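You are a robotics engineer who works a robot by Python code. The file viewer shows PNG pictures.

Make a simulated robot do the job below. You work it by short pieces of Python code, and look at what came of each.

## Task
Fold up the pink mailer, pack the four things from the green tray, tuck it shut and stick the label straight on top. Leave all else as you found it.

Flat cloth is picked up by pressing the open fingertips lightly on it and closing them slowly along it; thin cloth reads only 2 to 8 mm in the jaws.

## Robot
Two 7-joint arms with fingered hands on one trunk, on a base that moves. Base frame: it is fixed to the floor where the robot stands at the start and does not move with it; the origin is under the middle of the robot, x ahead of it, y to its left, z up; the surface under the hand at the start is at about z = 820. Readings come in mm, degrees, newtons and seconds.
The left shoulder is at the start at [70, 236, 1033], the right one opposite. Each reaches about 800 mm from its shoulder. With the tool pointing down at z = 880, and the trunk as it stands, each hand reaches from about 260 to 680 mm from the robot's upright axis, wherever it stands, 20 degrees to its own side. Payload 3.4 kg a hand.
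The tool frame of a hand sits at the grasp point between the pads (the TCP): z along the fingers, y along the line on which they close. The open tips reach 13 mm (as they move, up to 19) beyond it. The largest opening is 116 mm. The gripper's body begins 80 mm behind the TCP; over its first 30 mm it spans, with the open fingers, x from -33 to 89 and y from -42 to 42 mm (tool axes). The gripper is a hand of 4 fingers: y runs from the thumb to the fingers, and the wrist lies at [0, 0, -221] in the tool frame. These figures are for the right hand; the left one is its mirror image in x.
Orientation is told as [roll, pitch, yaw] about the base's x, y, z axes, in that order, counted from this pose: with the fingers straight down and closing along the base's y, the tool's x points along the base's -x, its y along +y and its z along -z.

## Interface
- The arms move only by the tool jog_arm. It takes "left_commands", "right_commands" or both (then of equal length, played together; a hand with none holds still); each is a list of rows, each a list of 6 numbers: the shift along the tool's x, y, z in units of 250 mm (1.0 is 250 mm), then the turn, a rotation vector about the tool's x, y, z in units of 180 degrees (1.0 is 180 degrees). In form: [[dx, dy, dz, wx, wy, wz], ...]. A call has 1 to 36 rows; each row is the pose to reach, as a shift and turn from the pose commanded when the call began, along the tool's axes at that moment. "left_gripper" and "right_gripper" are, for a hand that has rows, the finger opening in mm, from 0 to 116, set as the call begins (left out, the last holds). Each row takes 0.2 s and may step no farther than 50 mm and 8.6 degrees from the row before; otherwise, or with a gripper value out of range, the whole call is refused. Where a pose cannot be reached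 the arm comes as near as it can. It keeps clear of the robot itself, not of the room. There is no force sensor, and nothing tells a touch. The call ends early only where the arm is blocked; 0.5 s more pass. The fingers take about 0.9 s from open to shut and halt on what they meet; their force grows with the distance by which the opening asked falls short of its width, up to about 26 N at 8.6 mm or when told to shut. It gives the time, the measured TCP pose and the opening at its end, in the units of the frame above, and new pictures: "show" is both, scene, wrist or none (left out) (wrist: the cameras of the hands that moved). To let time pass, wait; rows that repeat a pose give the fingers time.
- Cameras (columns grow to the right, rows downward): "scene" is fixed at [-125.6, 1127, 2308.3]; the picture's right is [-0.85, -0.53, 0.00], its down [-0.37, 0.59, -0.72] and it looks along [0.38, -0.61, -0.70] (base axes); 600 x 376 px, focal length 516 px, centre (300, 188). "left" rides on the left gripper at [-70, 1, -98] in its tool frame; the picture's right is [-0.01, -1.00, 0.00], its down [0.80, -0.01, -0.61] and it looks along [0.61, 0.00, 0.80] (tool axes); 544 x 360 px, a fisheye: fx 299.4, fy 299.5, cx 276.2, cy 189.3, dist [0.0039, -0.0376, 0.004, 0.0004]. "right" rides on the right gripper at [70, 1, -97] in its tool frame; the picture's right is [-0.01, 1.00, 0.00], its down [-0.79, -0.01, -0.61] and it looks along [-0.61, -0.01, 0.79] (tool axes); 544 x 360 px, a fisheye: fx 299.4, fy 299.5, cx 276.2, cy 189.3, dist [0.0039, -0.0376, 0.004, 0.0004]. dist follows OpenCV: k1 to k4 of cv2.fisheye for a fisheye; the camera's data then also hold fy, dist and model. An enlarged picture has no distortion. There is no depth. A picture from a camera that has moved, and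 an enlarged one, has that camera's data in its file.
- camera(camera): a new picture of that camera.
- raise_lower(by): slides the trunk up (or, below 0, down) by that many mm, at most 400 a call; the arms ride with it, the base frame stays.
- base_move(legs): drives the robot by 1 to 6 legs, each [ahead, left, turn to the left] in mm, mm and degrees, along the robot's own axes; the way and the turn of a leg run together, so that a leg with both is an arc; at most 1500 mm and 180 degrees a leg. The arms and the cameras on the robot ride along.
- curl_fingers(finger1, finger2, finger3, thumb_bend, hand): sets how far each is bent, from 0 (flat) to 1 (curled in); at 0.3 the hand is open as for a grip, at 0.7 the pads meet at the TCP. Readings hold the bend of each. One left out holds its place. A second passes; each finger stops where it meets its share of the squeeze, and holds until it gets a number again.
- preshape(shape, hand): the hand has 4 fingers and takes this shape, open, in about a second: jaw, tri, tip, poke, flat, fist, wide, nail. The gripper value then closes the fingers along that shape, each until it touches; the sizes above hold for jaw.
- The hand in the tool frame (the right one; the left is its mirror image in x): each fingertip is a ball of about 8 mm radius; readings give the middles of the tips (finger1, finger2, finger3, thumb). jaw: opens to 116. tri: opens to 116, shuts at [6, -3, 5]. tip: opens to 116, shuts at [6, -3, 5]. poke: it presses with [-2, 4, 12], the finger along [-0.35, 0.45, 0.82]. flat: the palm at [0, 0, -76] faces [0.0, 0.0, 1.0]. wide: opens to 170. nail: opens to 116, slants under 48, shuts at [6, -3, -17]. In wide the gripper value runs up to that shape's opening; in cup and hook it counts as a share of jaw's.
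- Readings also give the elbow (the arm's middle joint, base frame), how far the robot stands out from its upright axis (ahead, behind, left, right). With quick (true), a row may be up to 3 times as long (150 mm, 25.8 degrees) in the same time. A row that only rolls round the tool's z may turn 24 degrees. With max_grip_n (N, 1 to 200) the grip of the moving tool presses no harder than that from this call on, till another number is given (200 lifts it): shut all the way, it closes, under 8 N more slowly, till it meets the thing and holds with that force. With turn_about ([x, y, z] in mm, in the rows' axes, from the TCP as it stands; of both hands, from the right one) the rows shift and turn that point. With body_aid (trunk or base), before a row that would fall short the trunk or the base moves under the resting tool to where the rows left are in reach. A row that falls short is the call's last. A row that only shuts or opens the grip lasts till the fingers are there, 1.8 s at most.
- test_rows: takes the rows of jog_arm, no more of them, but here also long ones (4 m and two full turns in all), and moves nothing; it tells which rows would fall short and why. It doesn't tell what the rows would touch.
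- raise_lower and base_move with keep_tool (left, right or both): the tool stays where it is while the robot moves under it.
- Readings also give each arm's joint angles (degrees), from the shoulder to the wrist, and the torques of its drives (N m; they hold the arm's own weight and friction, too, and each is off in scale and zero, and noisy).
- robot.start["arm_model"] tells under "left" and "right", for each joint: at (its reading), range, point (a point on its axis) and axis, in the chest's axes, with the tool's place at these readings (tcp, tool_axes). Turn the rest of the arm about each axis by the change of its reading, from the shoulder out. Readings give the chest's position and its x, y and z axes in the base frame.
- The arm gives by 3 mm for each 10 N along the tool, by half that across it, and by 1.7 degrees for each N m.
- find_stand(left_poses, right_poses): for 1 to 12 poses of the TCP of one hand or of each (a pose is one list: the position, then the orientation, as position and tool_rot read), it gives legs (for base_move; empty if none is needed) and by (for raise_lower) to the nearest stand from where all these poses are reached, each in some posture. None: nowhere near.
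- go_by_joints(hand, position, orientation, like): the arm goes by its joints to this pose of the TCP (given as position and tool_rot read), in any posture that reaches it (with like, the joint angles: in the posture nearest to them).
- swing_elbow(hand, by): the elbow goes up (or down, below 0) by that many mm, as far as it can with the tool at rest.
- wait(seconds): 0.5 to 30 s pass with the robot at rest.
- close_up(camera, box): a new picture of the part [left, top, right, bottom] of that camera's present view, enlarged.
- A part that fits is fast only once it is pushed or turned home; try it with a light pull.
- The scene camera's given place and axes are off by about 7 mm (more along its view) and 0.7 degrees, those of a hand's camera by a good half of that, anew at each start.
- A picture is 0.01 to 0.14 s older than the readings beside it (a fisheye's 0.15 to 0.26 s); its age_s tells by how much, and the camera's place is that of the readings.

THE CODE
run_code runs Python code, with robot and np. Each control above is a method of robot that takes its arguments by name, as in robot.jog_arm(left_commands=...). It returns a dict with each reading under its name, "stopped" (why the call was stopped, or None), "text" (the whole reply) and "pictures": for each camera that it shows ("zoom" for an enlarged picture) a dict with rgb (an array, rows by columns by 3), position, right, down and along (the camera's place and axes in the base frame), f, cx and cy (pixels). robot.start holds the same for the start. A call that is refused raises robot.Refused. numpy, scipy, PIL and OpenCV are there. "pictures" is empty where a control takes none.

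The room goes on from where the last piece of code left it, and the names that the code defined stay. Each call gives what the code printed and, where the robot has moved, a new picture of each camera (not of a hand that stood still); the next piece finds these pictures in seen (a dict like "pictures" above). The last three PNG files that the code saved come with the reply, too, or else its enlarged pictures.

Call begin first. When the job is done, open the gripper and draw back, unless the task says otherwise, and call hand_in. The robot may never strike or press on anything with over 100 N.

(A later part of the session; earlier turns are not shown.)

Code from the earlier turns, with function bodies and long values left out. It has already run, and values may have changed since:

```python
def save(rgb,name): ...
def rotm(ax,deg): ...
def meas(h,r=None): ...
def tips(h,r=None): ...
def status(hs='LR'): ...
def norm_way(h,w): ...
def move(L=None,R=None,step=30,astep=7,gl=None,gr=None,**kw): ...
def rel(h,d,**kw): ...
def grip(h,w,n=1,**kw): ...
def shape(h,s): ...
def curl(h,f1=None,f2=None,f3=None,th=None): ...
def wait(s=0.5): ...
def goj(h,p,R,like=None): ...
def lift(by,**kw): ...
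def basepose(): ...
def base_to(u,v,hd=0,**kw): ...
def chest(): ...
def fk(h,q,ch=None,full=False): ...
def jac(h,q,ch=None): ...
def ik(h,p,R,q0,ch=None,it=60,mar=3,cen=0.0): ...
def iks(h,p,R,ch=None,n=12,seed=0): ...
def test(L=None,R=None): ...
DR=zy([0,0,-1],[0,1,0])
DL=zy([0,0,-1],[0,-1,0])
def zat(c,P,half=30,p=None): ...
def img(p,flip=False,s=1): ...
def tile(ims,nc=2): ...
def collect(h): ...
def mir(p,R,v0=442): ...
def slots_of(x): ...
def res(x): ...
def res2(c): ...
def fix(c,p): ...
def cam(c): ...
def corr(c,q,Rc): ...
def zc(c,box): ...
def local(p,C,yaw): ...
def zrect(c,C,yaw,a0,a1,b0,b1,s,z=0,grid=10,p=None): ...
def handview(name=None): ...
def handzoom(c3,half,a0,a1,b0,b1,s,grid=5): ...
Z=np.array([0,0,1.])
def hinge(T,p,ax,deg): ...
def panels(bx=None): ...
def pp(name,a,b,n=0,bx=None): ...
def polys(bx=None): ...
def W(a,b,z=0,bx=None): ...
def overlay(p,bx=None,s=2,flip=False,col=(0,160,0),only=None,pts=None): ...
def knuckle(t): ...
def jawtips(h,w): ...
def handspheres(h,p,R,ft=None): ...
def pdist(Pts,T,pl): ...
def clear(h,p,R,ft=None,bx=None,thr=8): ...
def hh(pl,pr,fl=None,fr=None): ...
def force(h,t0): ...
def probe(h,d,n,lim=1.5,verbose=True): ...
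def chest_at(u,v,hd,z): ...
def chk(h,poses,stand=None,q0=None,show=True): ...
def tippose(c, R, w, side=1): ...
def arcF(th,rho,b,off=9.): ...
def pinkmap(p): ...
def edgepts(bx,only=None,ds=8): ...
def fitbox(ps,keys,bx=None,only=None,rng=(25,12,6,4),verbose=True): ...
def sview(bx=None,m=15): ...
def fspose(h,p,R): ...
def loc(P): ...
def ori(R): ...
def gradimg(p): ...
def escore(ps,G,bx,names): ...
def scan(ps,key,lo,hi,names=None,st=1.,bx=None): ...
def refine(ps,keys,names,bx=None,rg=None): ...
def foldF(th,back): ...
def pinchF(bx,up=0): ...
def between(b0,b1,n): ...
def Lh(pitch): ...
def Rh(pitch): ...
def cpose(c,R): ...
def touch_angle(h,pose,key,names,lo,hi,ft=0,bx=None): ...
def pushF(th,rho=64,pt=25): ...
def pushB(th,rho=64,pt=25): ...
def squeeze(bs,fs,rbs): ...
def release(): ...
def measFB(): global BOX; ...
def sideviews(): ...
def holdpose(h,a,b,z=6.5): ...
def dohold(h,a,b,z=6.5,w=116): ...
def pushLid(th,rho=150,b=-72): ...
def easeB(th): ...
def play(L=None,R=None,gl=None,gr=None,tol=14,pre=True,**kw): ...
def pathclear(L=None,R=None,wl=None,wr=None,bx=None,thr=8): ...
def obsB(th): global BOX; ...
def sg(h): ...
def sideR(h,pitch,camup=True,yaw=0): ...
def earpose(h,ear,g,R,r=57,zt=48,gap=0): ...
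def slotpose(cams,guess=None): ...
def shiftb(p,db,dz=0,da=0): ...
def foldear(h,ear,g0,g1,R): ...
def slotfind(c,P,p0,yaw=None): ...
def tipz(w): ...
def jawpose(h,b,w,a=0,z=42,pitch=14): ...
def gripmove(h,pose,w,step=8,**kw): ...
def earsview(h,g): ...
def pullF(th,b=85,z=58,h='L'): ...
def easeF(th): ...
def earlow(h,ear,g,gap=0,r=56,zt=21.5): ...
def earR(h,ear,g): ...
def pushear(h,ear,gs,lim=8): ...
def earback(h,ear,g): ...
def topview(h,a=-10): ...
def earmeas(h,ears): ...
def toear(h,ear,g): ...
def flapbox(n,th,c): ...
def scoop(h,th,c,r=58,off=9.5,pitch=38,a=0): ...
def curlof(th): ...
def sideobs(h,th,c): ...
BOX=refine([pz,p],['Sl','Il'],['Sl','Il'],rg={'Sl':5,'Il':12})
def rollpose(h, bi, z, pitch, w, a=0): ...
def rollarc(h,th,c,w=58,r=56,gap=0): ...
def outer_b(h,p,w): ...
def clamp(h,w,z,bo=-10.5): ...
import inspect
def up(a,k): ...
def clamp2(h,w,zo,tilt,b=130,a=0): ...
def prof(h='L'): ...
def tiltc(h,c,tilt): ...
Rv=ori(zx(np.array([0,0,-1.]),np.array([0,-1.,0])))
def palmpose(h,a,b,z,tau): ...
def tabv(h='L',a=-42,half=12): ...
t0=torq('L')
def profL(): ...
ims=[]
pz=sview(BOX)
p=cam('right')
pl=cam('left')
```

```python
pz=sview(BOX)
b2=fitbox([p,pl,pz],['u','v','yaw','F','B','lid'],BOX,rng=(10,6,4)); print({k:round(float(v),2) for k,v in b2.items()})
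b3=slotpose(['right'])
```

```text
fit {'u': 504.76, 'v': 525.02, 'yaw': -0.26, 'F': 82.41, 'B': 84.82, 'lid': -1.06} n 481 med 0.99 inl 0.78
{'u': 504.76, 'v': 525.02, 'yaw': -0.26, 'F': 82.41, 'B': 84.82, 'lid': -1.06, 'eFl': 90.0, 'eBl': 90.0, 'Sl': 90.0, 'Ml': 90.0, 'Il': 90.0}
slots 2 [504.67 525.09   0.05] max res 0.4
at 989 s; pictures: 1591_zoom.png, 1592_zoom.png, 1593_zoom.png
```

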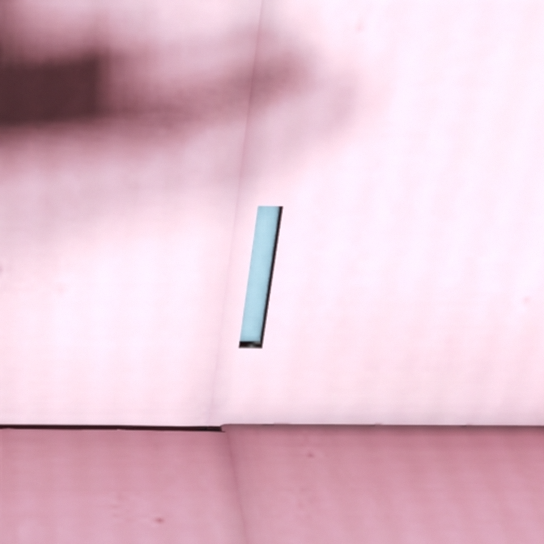

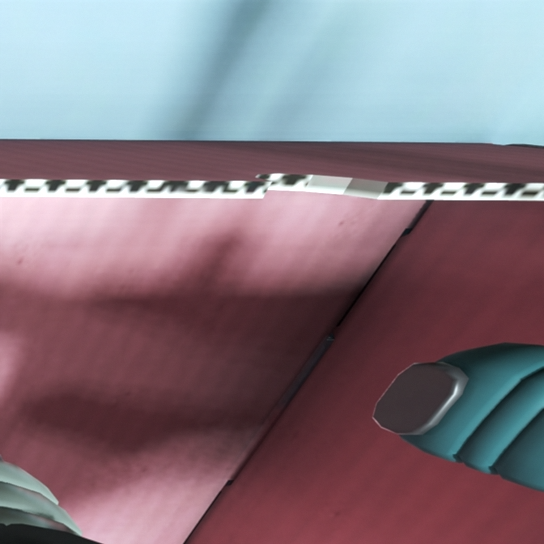

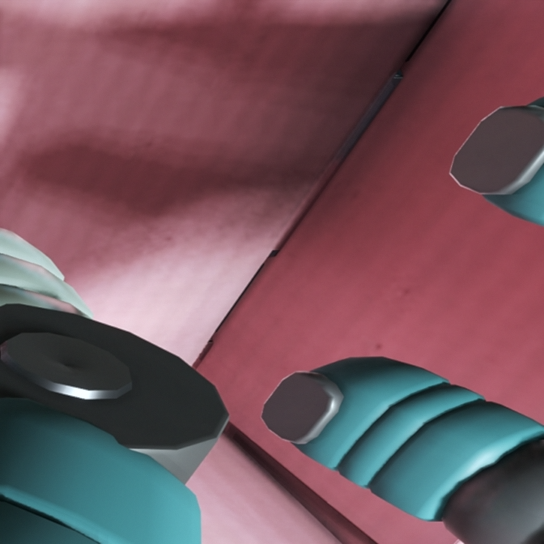

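```python
BOX.update(u=504.7,v=525.1,yaw=0.0,F=89.6,B=85.0,eFr=0,eBr=0)
tL=dohold('L',-46,18,5.5)
grip('R',0,1)
q=earlow('R','eFr',0,14); way=[shiftb(q,-45,110),shiftb(q,-45,45),shiftb(q,-12),q]
chk('R',way+[earlow('R','eFr',g) for g in (0,45,90,133)])
pathclear(R=way)
for g in (0,30,60,90,110,133):
    qq=earlow('R','eFr',g); print(g,clear('R',qq[0],qq[1],0,bx=dict(BOX,eFr=g),thr=4),hh(meas('L'),qq))
```

```text
hold clear ['base-tip0 1', 'F-prox0 0', 'table-tip0 2']
hold force [  3.2  -2.2 -26.9]
R [383. 311. 954.] e 30 4 q [ 13.  91. -44. 141.  93. -22. -30.] mar 3 d 248 wrist/chest [ 275. -297. -123.] elb [ 156.  -69. 1191.]
R [383. 311. 889.] e 3 0 q [  4.  87. -49. 141.  55. -17.  -5.] mar 3 d 248 wrist/chest [ 241. -282. -172.] elb [ 154.  -67. 1164.]
R [383. 344. 844.] e 0 0 q [  4.  72. -53. 135.  39. -23.   1.] mar 9 d 274 wrist/chest [ 238. -248. -214.] elb [ 156.  -49. 1097.]
R [383. 356. 844.] e 0 0 q [  4.  70. -54. 135.  37. -25.   3.] mar 9 d 273 wrist/chest [ 238. -236. -214.] elb [ 158.  -43. 1084.]
R [397. 356. 844.] e 0 0 q [  8.  68. -55. 133.  41. -26.   0.] mar 11 d 282 wrist/chest [ 252. -236. -214.] elb [ 166.  -41. 1081.]
R [440. 358. 844.] e 0 0 q [ 25.  63. -61. 119.  86. -34. -45.] mar 25 d 344 wrist/chest [ 337. -250. -214.] elb [ 209.  -27. 1073.]
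R [484. 390. 844.] e 0 0 q [ 30.  45. -53. 101.  93. -55. -62.] mar 43 d 411 wrist/chest [ 418. -222. -214.] elb [ 251.   27. 1027.]
R [496. 431. 844.] e 0 0 q [ 31.  36. -53.  97.  86. -57. -57.] mar 47 d 425 wrist/chest [ 431. -180. -214.] elb [ 268.   61. 1009.]
pathclear n 22 {} hands (101, 'wrist', 'prox0', 0)
0 ['eFr-tip1 1'] (103, 'tip0', 'tip0')
30 ['eFr-tip1 0'] (97, 'tip0', 'tip0')
60 ['eFr-tip1 -0'] (88, 'tip0', 'tip0')
90 ['eFr-tip0 -0'] (66, 'tip1', 'tip0')
110 ['eFr-tip0 -0'] (46, 'dist1', 'tip0')
133 ['eFr-tip0 0'] (24, 'dist1', 'tip0')
at 999 s; pictures: scene, right, left
```

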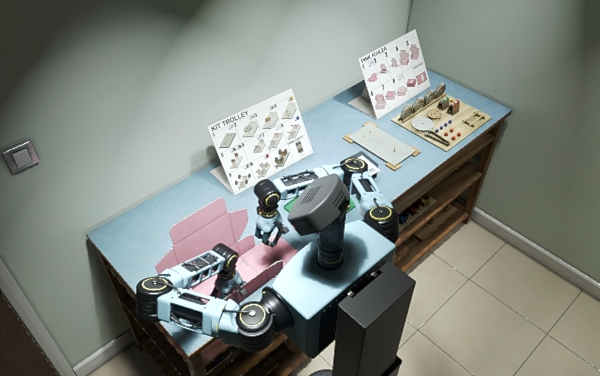

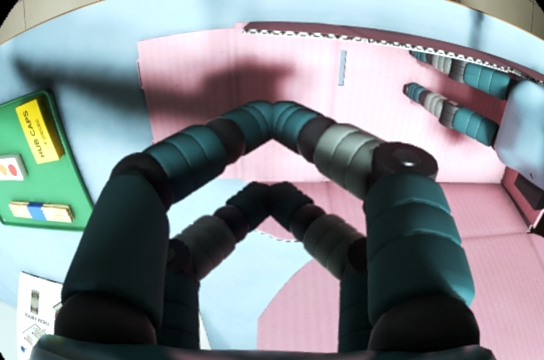

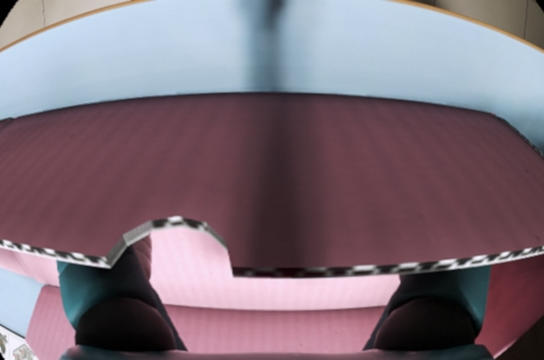

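```python
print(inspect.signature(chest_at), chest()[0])
ways=[shiftb(q,-45,90),shiftb(q,-45,45),shiftb(q,-12),q]+[earlow('R','eFr',g) for g in (45,90,133)]
qb=earlow('R','eBr',0,14); waysB=[shiftb(qb,-45,90),shiftb(qb,-45,45),qb]+[earlow('R','eBr',g) for g in (45,90,133)]
for st in [(10,470,0,1200),(20,500,0,1210)]:
    print(st); chk('R',ways,st); chk('R',waysB,st); chk('L',[holdpose('L',-46,18),holdpose('L',30,18)],st)
```

```text
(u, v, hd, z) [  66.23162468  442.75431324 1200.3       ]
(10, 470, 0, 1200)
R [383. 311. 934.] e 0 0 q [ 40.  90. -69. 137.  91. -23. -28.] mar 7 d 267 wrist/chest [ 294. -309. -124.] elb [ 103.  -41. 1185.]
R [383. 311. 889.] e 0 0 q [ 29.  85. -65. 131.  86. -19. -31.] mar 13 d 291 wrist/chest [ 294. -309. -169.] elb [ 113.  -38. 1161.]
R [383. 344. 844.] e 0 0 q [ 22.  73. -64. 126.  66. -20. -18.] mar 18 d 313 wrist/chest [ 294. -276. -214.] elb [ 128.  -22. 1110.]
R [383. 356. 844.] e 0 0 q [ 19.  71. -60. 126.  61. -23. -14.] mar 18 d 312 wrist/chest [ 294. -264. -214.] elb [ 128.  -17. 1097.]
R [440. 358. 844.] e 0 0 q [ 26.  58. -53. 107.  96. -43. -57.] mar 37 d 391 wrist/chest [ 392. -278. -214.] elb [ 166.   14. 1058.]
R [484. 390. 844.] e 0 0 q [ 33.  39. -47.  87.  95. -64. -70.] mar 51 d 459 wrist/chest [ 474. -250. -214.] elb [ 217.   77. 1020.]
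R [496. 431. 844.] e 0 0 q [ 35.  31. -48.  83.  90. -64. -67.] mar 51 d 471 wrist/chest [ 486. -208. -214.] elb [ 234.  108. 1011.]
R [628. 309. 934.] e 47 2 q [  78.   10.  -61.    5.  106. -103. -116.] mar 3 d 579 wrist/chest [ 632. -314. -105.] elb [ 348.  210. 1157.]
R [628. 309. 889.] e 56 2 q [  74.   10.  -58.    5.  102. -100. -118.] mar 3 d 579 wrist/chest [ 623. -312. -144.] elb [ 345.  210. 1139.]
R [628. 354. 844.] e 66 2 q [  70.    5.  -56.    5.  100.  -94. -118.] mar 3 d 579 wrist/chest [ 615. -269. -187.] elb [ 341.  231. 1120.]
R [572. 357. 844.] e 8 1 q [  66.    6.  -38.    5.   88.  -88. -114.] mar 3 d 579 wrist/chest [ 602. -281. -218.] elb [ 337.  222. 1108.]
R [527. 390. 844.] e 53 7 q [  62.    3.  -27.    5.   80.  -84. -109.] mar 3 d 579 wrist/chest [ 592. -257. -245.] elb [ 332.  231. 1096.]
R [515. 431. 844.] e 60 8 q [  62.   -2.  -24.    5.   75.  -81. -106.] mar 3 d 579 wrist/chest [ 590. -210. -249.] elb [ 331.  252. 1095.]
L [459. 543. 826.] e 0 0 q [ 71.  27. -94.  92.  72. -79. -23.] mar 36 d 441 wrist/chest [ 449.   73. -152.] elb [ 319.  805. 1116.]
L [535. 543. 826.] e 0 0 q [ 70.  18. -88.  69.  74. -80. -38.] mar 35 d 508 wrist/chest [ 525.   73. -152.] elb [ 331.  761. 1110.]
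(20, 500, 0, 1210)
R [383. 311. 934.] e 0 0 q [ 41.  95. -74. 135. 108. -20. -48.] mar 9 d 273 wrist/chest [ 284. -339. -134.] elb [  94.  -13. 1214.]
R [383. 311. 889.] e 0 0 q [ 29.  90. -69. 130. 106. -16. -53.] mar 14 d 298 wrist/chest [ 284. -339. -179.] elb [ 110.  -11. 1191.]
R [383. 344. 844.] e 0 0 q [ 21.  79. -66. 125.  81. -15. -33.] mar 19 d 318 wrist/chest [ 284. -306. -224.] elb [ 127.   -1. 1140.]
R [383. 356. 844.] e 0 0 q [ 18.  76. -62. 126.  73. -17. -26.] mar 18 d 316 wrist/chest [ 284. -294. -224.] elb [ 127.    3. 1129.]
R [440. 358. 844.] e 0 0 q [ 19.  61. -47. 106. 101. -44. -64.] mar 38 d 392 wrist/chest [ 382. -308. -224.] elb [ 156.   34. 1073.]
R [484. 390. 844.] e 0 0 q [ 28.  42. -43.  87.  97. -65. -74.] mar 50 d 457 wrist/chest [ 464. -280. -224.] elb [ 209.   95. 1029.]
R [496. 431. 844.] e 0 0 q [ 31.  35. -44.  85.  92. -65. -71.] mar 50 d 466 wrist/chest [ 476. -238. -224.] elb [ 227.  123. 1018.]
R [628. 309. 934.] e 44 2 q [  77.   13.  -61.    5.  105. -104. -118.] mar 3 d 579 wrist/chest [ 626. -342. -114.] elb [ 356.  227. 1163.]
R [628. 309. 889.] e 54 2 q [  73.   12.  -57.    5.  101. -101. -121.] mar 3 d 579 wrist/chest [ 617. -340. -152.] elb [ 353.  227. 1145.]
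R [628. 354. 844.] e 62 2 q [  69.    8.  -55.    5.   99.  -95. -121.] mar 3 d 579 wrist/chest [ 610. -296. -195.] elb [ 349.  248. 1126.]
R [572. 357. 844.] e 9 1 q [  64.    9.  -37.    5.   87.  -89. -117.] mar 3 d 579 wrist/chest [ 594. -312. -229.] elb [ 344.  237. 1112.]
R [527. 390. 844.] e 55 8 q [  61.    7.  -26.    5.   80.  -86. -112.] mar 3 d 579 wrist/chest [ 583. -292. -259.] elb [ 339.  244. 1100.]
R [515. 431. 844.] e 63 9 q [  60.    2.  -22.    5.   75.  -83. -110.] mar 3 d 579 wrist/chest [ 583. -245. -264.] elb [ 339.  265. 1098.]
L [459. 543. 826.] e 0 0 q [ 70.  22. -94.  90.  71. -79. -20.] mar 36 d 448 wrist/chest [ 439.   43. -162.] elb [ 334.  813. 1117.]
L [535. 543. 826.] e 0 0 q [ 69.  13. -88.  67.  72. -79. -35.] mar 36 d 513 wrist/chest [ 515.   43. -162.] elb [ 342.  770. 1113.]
at 999 s; pictures: none, as the robot has not moved
```

```python
move(L=(W(-45,18,25),None),step=5); move(L=(W(-40,18,125),None),step=20)
base_to(15,460,0); print(basepose())
tL=dohold('L',-45,18,6)
way=[(W(-110,-200,140),slerp_R) for slerp_R in [sideR('R',65,False,14)]]+[shiftb(q,-45,70),shiftb(q,-30,25),shiftb(q,-5)]
chk('R',way); pathclear(R=way)
```

```text
(np.float64(16.22094743032374), np.float64(460.1506393176724), np.float64(-0.20000000000000107))
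hold clear ['base-tip0 1', 'F-prox0 1', 'table-tip0 3']
hold force [ -0.5  -2.7 -24.5]
R [395. 325. 960.] e 0 0 q [ 63.  67. -70. 131.  86. -69. -15.] mar 13 d 291 wrist/chest [ 356. -223.  -39.] elb [ 205.  -21. 1149.]
R [383. 311. 914.] e 0 0 q [ 36.  87. -69. 136.  81. -22. -22.] mar 8 d 269 wrist/chest [ 288. -297. -143.] elb [ 117.  -51. 1170.]
R [383. 326. 869.] e 0 0 q [ 27.  79. -66. 131.  68. -20. -16.] mar 13 d 293 wrist/chest [ 288. -282. -188.] elb [ 129.  -42. 1133.]
R [383. 351. 844.] e 0 0 q [ 21.  71. -63. 128.  56. -23.  -9.] mar 16 d 307 wrist/chest [ 288. -257. -213.] elb [ 136.  -28. 1096.]
pathclear n 19 {} hands (92, 'wrist', 'prox1', 0)
at 1008 s; pictures: scene, right
```

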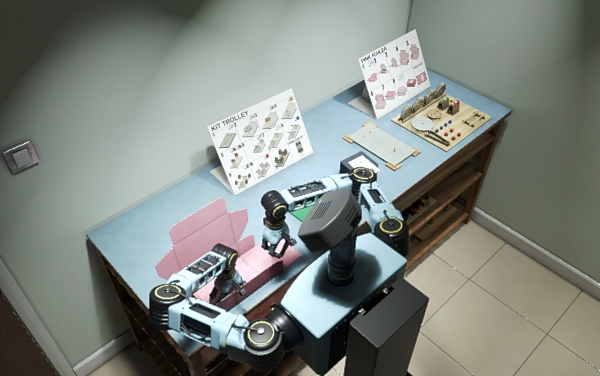

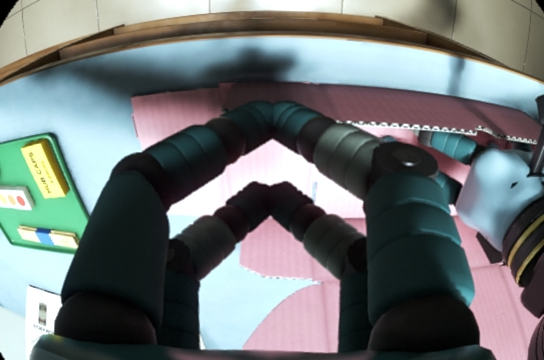

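```python
move(R=way,step=20); wait(); status()
g=pushear('R','eFr',[0,2,15,30,45])
pz=sview(dict(BOX,eFr=45)); save(overlay(pz,dict(BOX,eFr=45),s=2),'a.png')
```

```text
L p [462.  542.4 833.3] err [ 2.3 -0.7  7.3] aerr 0.3 z [ 0.01  0.   -1.  ] y [ 0. -1. -0.] w 115.6 q [  88.   27. -113.   96.   85.  -66.  -19.]
R p [381.6 348.3 848.7] err [-1.6 -2.7  4.6] aerr 0.3 z [ 0.36  0.68 -0.64] y [0.3  0.57 0.77] w 0.0 q [ 35.  73. -78. 128.  54. -19.  -4.]
2 F [ 1.2  1.6 -1.1] err [-3.  -0.2  2.4]
15 F [ 3.5  2.6 -2. ] err [-3.  -1.   2.5]
30 F [ 5.9  3.9 -1.8] err [-3.3 -1.3  1.2]
45 F [4.3 2.1 1.1] err [-3.5 -1.4  2.9]
at 1019 s; pictures: scene, right, a.png
```

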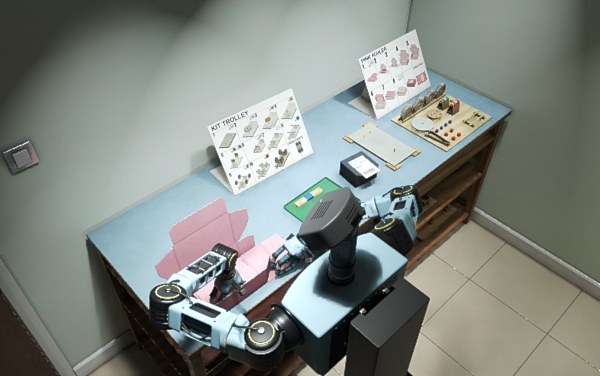

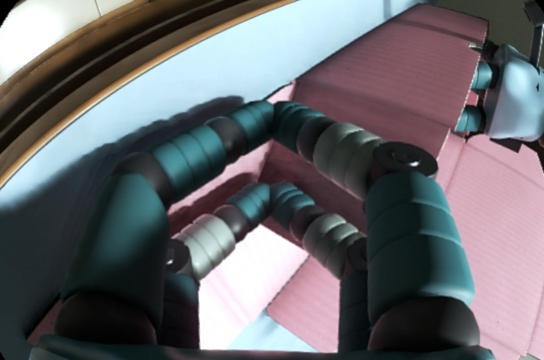

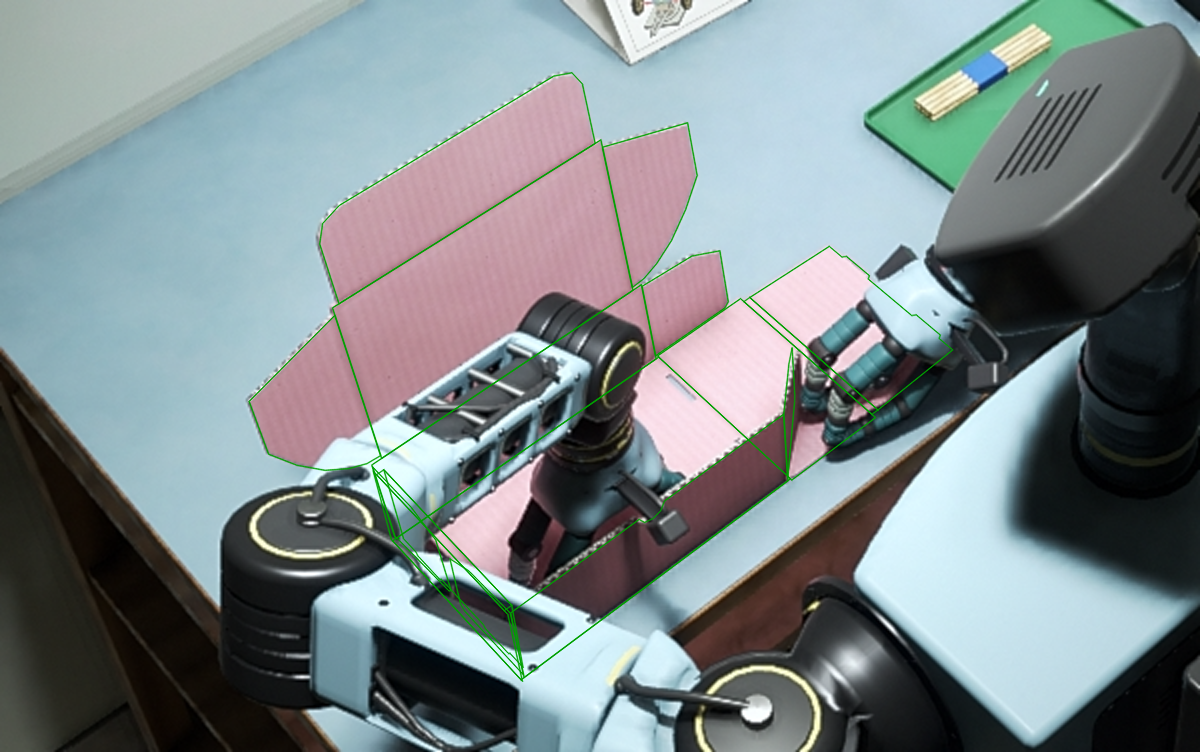

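```python
g=pushear('R','eFr',[45,60,75,90,105,120,133],lim=9)
bx=dict(BOX,eFr=g); pz=sview(bx); save(overlay(pz,bx,s=2),'b.png')
earback('R','eFr',g); BOX['eFr']=91
pz=sview(BOX); print(scan([pz],'eFr',60,120)); save(overlay(pz,BOX,s=2),'a.png')
```

```text
60 F [ 1.   1.4 -0.8] err [-2.9 -1.9  1.4]
75 F [ 1.6  2.1 -0.2] err [-2.7 -1.4  3.6]
90 F [0.8 1.4 1.4] err [-3.5  0.9  1.7]
105 F [1.7 2.7 1. ] err [-2.6 -0.7  1.5]
120 F [1.1 2.9 0.8] err [-2.1 -1.5  3.4]
133 F [2.  4.2 0.2] err [-2.6 -0.6  2.6]
scan eFr 94.0 peak 4.8 med 0.7
94.0
at 1032 s; pictures: scene, right, b.png, a.png
```

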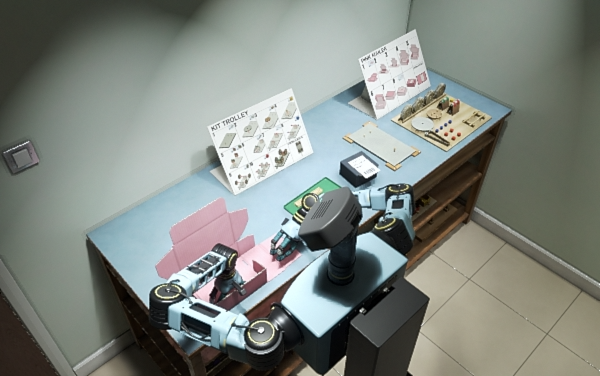

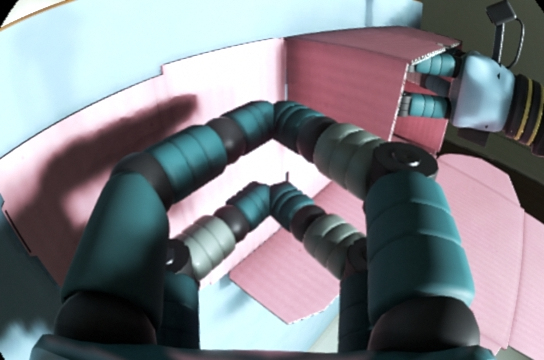

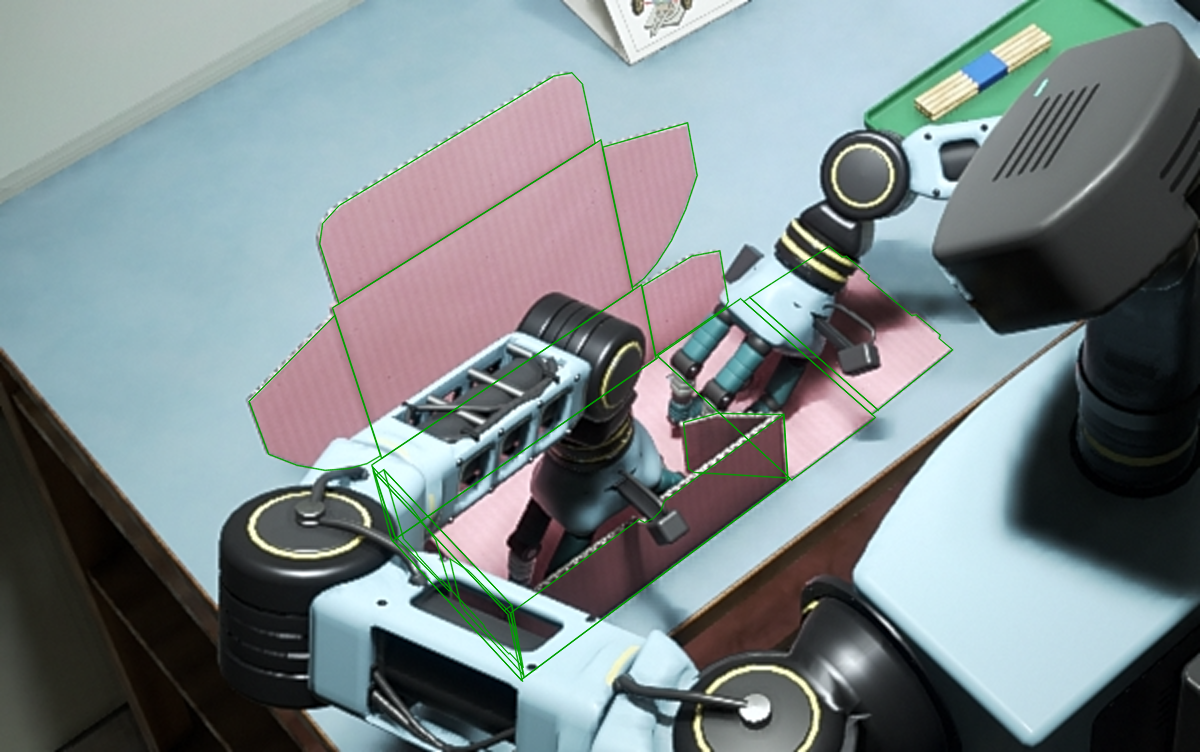

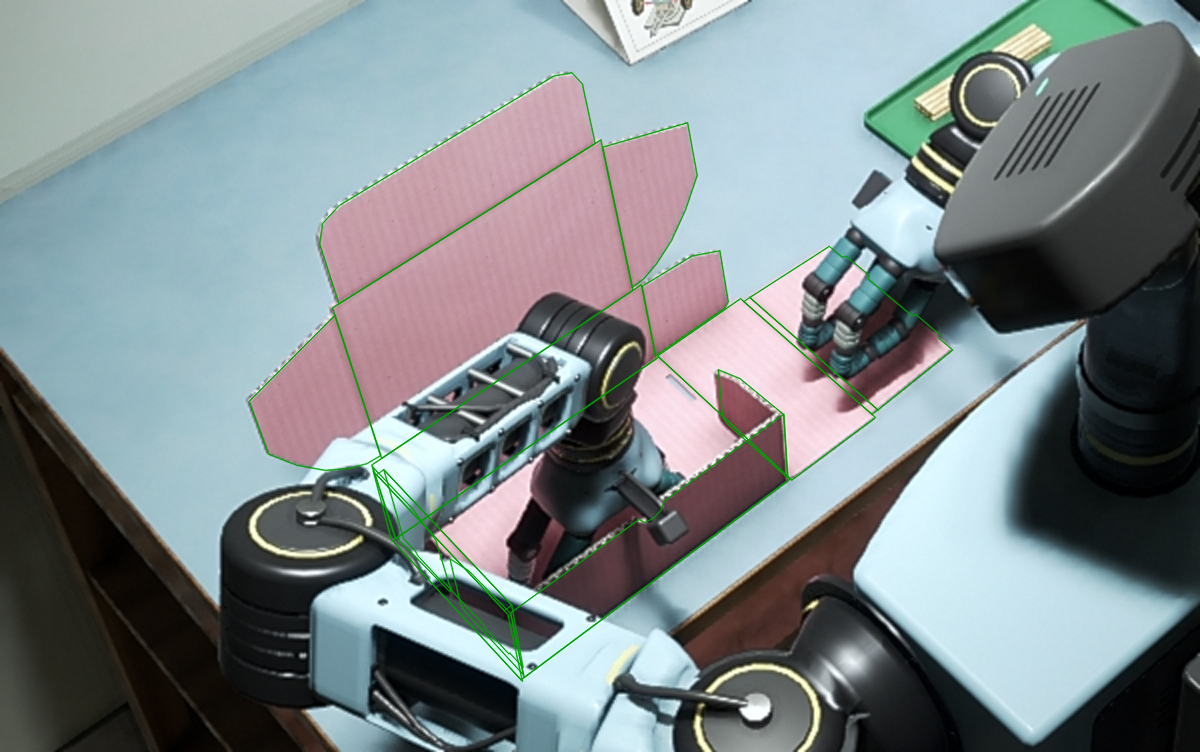

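```python
BOX['eFr']=94
qb=earlow('R','eBr',0,14); waysB=[shiftb(qb,-110,60),shiftb(qb,-45,30),shiftb(qb,-10),qb]
allB=waysB+[earlow('R','eBr',g) for g in (20,45,90,133)]
for st in [(98,470,0,1130)]:
    print(st); chk('R',allB,st); chk('L',[holdpose('L',25,18),holdpose('L',25,18,125),holdpose('L',-20,18,125)],st)
for qq in waysB: print(loc(qq[0]).round(),clear('R',qq[0],qq[1],0,thr=8))
for g in (0,15,30,45,60,90,110,133):
    qq=earlow('R','eBr',g); print(g,clear('R',qq[0],qq[1],0,bx=dict(BOX,eBr=g),thr=6),hh(holdpose('L',25,18,14),qq,116,0))
print(clear('L',*holdpose('L',25,18,14),116,thr=12))
```

```text
(98, 470, 0, 1130)
R [628. 244. 904.] e 0 0 q [  69.   38.  -63.   47.  117. -102. -101.] mar 13 d 552 wrist/chest [ 594. -383.  -84.] elb [ 387.   85. 1061.]
R [628. 309. 874.] e 0 0 q [ 64.  33. -60.  52. 113. -95. -97.] mar 20 d 544 wrist/chest [ 594. -318. -114.] elb [ 391.  105. 1037.]
R [628. 344. 844.] e 0 0 q [ 61.  28. -58.  50. 109. -92. -97.] mar 23 d 547 wrist/chest [ 594. -283. -144.] elb [ 395.  127. 1020.]
R [628. 354. 844.] e 0 0 q [ 61.  27. -57.  50. 108. -92. -96.] mar 23 d 547 wrist/chest [ 594. -273. -144.] elb [ 396.  131. 1019.]
R [595. 352. 844.] e 0 0 q [ 54.  36. -55.  68. 109. -86. -88.] mar 29 d 510 wrist/chest [ 555. -277. -144.] elb [ 366.   92. 1004.]
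R [572. 357. 844.] e 0 0 q [ 43.  44. -49.  86. 106. -77. -75.] mar 38 d 460 wrist/chest [ 503. -280. -144.] elb [326.  59. 988.]
R [527. 390. 844.] e 0 0 q [ 32.  50. -45. 107.  97. -63. -57.] mar 37 d 389 wrist/chest [ 429. -250. -144.] elb [284.  36. 978.]
R [515. 431. 844.] e 0 0 q [ 33.  45. -48. 110.  90. -61. -50.] mar 34 d 379 wrist/chest [ 417. -208. -144.] elb [294.  53. 966.]
L [530. 543. 826.] e 0 0 q [ 82.  31. -96. 102.  82. -82. -18.] mar 33 d 407 wrist/chest [432.  73. -82.] elb [ 412.  820. 1096.]
L [530. 543. 945.] e 0 0 q [101.  32. -96. 104.  99. -88. -18.] mar 27 d 400 wrist/chest [432.  73.  36.] elb [ 410.  823. 1175.]
L [485. 543. 945.] e 0 0 q [102.  35. -96. 115. 100. -86. -10.] mar 29 d 359 wrist/chest [387.  73.  36.] elb [ 402.  836. 1180.]
[ 123. -281.   84.] []
[ 123. -216.   54.] []
[ 123. -181.   24.] ['table-tip2 7']
[ 123. -171.   24.] ['table-tip2 7']
0 ['eBr-dist0 -0'] (115, 'tip1', 'tip0')
15 ['eBr-tip0 0', 'Sr-tip3 5'] (112, 'tip1', 'tip0')
30 ['eBr-tip0 0', 'Sr-tip3 5', 'Mr-dist3 5', 'Ir-dist3 6'] (107, 'tip1', 'tip0')
45 ['eBr-tip0 -0', 'Sr-tip3 5', 'Mr-dist3 5', 'Ir-dist3 6'] (100, 'tip1', 'tip0')
60 ['eBr-tip0 -0', 'Sr-tip2 5', 'Mr-dist3 6', 'Ir-dist3 6'] (91, 'tip1', 'tip0')
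90 ['eBr-tip1 -0', 'Sr-tip2 5'] (65, 'tip0', 'tip0')
110 ['base-tip2 5', 'eFr-dist0 -9', 'eBr-tip1 -0', 'Sr-dist2 5'] (48, 'dist0', 'tip1')
133 ['base-tip2 5', 'eFr-dist3 -8', 'eBr-tip1 0', 'Sr-dist2 5'] (26, 'dist0', 'tip0')
['base-tip0 -1', 'table-tip0 1']
at 1032 s; pictures: none, as the robot has not moved
```

```python
move(L=(W(-43,18,25),None),step=5); move(L=(W(-45,18,215),None),R=(W(-20,-280,190),sideR('R',45,False)),step=25)
lift(-70); print(chest()[0]); move(L=(W(-90,18,145),None),R=(W(-50,-280,130),None),step=25)
base_to(98,470,0); print(basepose()); status()
tL=dohold('L',22,18,6)
way=[(W(60,-290,100),sideR('R',40,False,-10))]+waysB[:3]; pathclear(R=way); move(R=way,step=20); wait(); status()
pz=sview(BOX); save(overlay(pz,BOX,s=2),'a.png')
```

```text
[  17.94631254  457.61428066 1131.6       ]
(np.float64(92.81663738087634), np.float64(471.53133705545685), np.float64(-0.20000000000000107))
L p [499.8 555.  964.2] err [0. 0. 0.] aerr 0.0 z [-0.  0. -1.] y [ 0. -1. -0.] w 115.8 q [108.  36. -98. 113. 104. -87. -14.]
R p [539.1 257.4 948.8] err [0. 0. 0.] aerr 0.0 z [-0.    0.71 -0.7 ] y [-0.    0.7   0.71] w 0.0 q [ 66.  75. -67. 106. 125. -70. -68.]
hold clear ['base-tip0 1', 'table-tip0 3']
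hold force [ -1.3  -0.1 -16.3]
pathclear n 17 {} hands (130, 'tip1', 'tip0', 16)
L p [526.7 543.3 832.9] err [-0.   0.2  6.9] aerr 0.3 z [ 0.01 -0.   -1.  ] y [ 0. -1.  0.] w 115.2 q [  94.   30. -107.  105.   89.  -74.  -15.]
R p [626.7 343.4 844.4] err [-1.5 -0.9  0.3] aerr 0.1 z [-0.28  0.71 -0.64] y [-0.24  0.6   0.77] w 0.0 q [ 66.  32. -72.  52. 121. -87. -98.]
at 1050 s; pictures: scene, right, left, a.png
```

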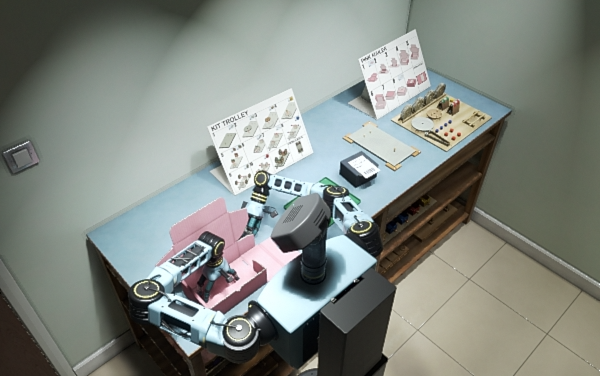

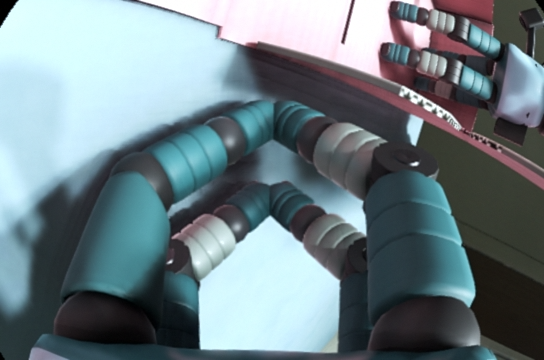

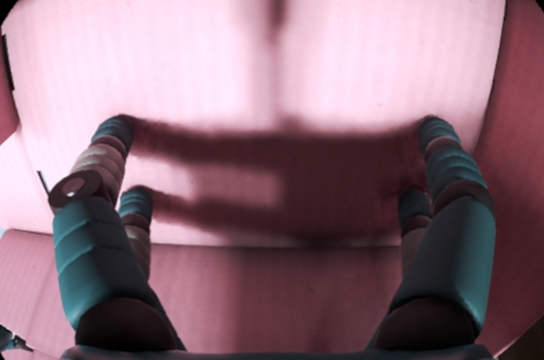

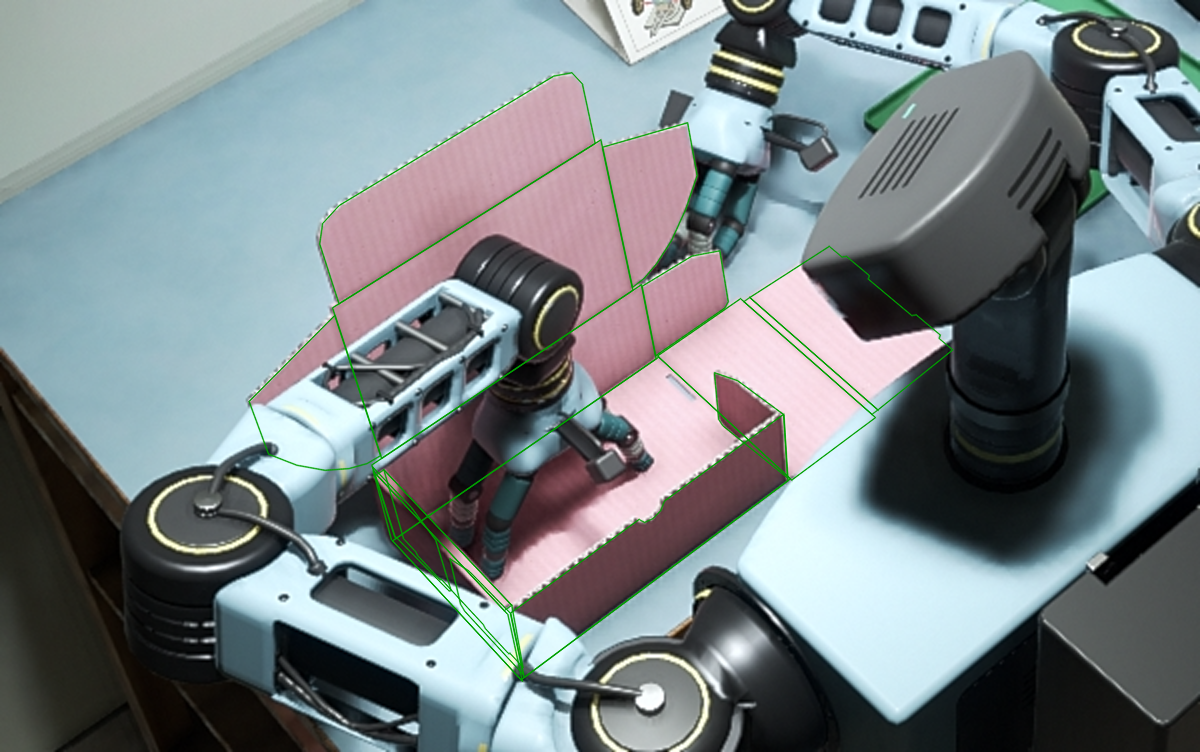

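```python
move(R=qb,step=8)
g=pushear('R','eBr',[0,2,15,30,45,60,75,90],lim=9)
bx=dict(BOX,eBr=g); pz=sview(bx); save(overlay(pz,bx,s=2),'b.png')
```

```text
2 F [-0.3  0.4 -1. ] err [-1.4 -0.5 -1.4]
15 F [-1.2 -0.4 -0.5] err [-1.6 -1.   0.6]
30 F [-2.3 -1.2  0.7] err [-2.2  1.  -0.8]
45 F [-1.3 -0.5 -0.8] err [-1.1 -0.6 -0.2]
60 F [-2.9 -2.  -0.3] err [-1.   0.1 -0.6]
75 F [-2.9 -2.1 -1.8] err [-0.2 -1.4 -1.2]
90 F [-3.1 -2.2 -1.7] err [-0.2 -1.5 -0.2]
at 1061 s; pictures: scene, right, b.png
```

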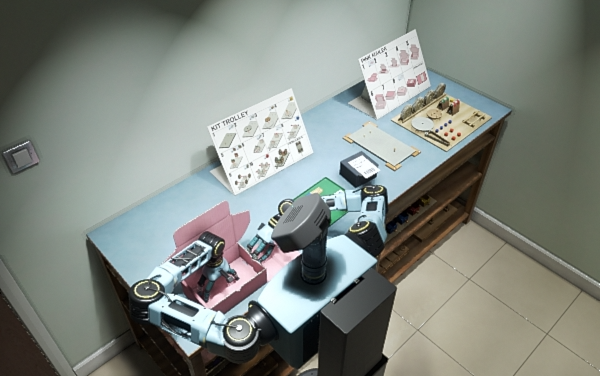

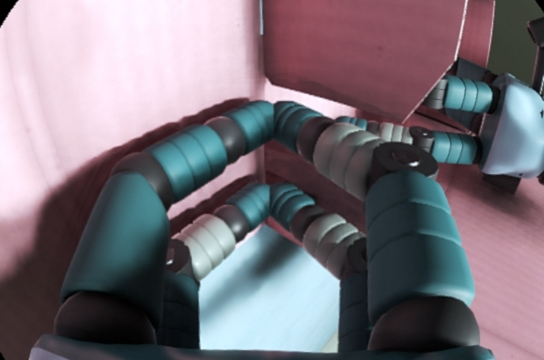

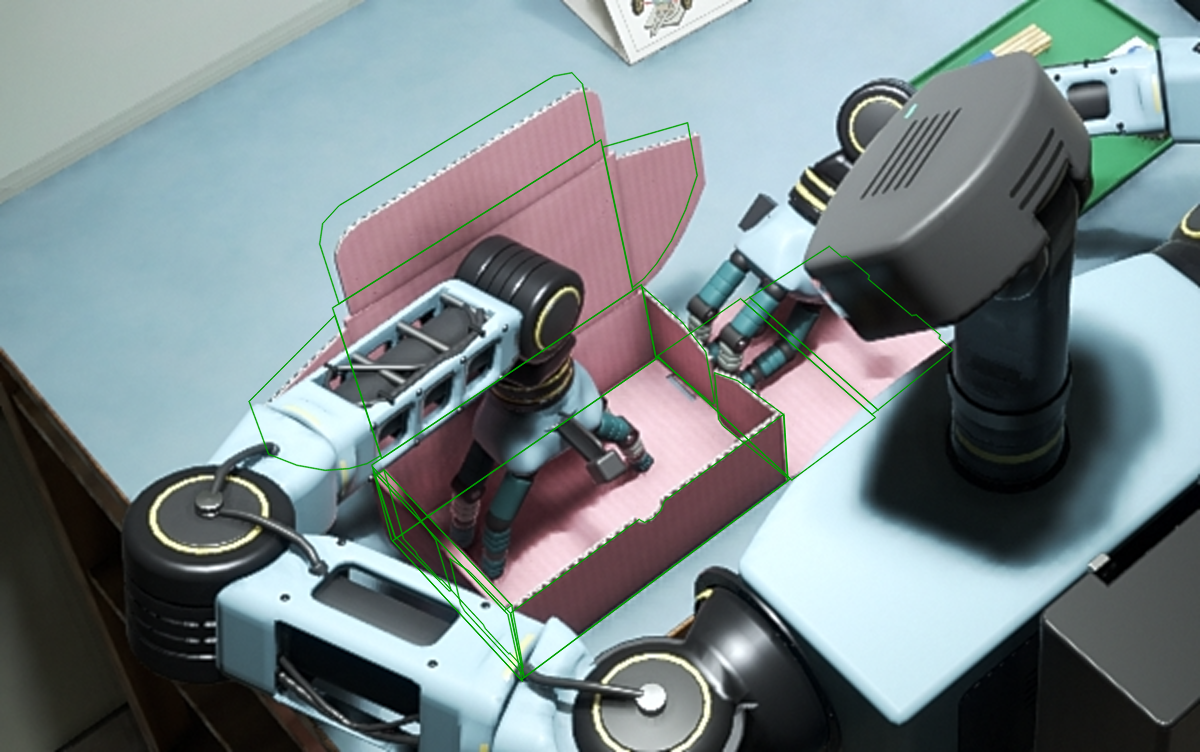

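```python
g=pushear('R','eBr',[90,103,115,125,133],lim=10)
bx=dict(BOX,eBr=g); pz=sview(bx); save(overlay(pz,bx,s=2),'b.png')
earback('R','eBr',g); BOX['eBr']=91
pz=sview(BOX); b2=refine([pz],['B','lid'],['B','lid','tuck','dl','dr'],dict(BOX),rg={'B':8,'lid':12}); print(b2); 
print(scan([pz],'eBr',60,120,bx=b2),scan([pz],'eFr',60,120,bx=b2)); save(overlay(pz,b2,s=2),'a.png')
```

```text
103 F [-0.4  1.3 -0.3] err [ 0.2 -1.2 -0.3]
115 F [-0.1  2.1 -0.3] err [-0.9 -0.9 -0.9]
125 F [ 0.5  2.4 -0.6] err [-1.1 -1.6 -2. ]
133 F [ 1.1  2.8 -1.3] err [-0.7 -3.  -2. ]
refine {'B': 87.5, 'lid': -1.0}
{'u': 504.7, 'v': 525.1, 'yaw': 0.0, 'F': 89.6, 'B': 87.5, 'lid': -1.0, 'eFl': 90.0, 'eBl': 90, 'Sl': 90, 'Ml': 90, 'Il': 90, 'eFr': 94, 'eBr': 91}
scan eBr 90.0 peak 3.4 med 1.5
scan eFr 93.0 peak 2.5 med 0.8
90.0 93.0
at 1071 s; pictures: scene, right, b.png, a.png
```

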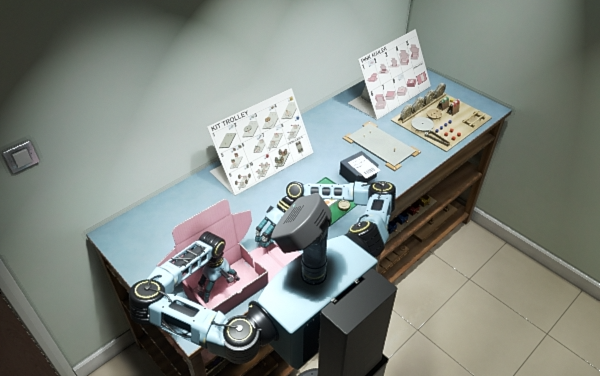

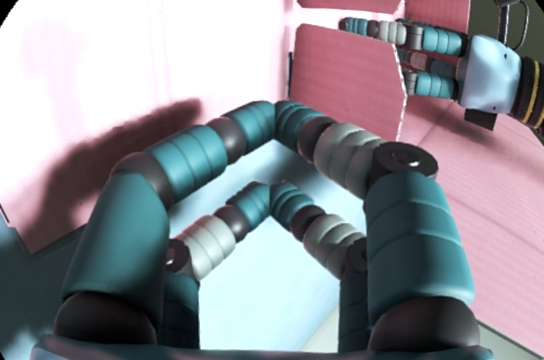

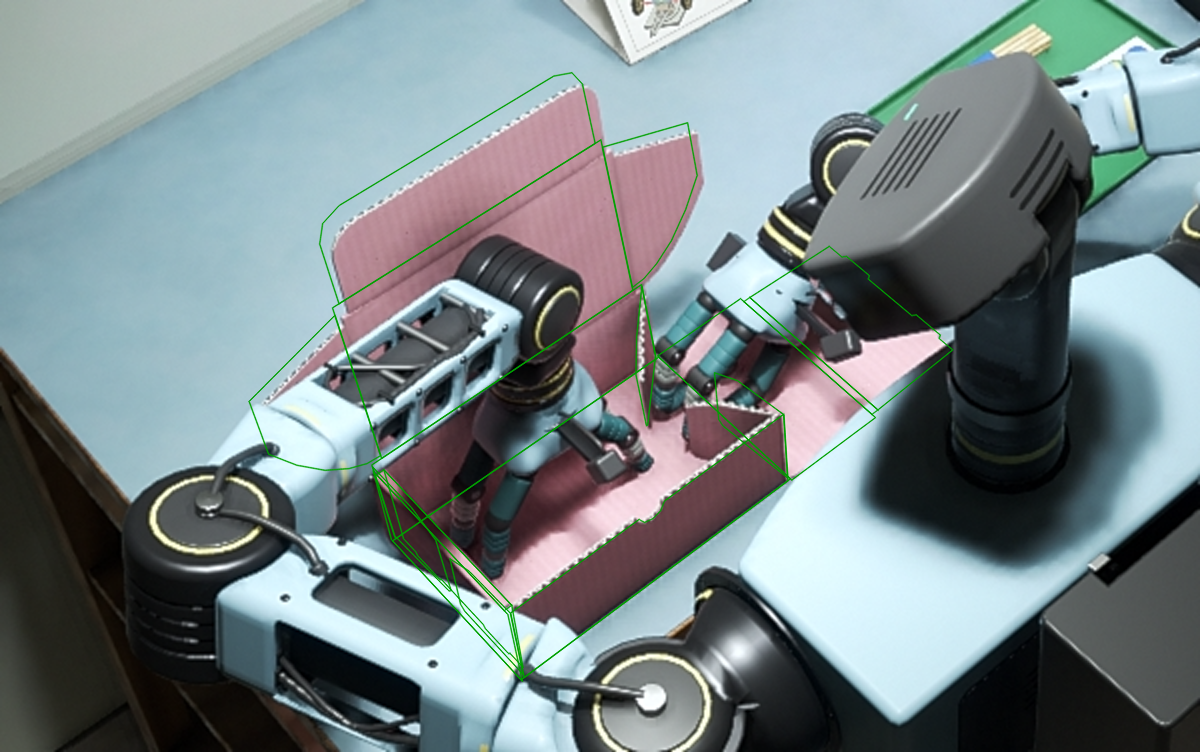

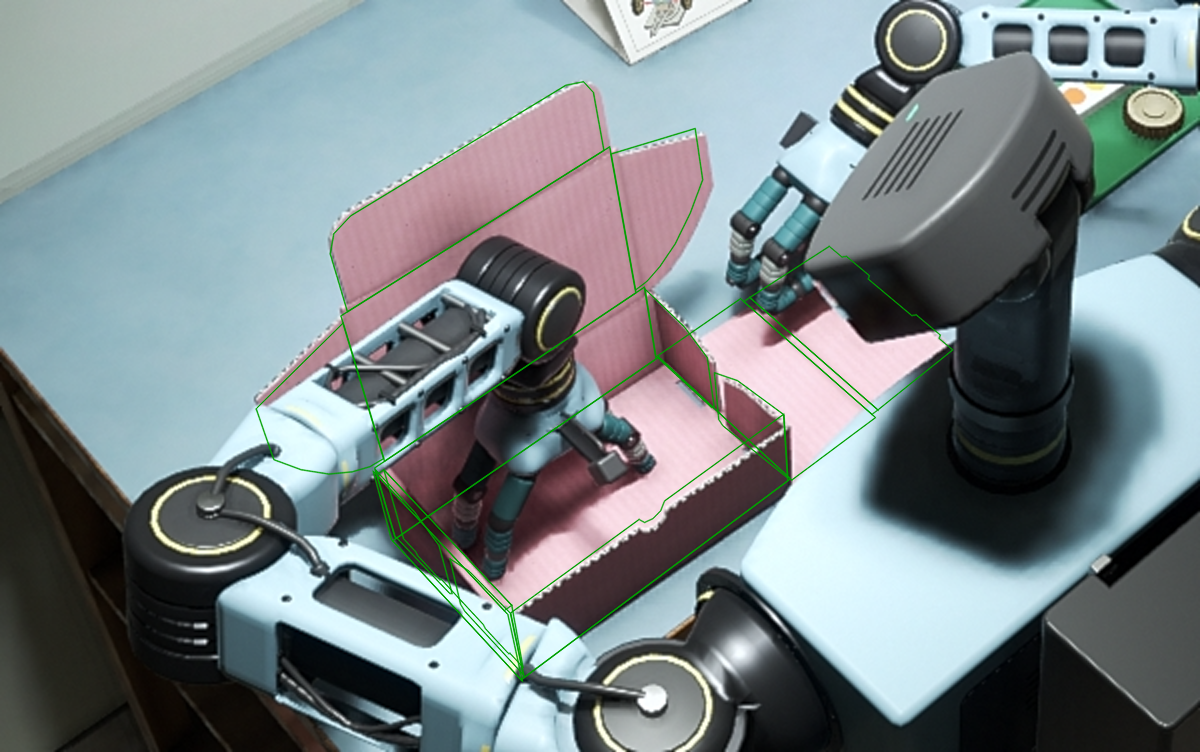

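```python
move(L=(W(22,18,25),None),step=5); move(L=(W(10,18,125),None),step=20)
move(L=(W(-40,45,150),ori(DL)),R=[(W(-10,-240,130),sideR('R',55,False)),(W(-30,-150,150),ori(DR))],gr=116,step=25); wait()
p=cam('right'); pl=cam('left'); b3=slotpose(['right'],dict(BOX,yaw=-2))
b3.update(B=86,F=85); pz=sview(b3)
save(overlay(p,b3,s=2),'a.png'); save(overlay(pl,b3,s=2),'b.png'); save(overlay(pz,b3,s=2),'c.png')
```

```text
no slots
at 1078 s; pictures: scene, right, left, a.png, b.png, c.png
```

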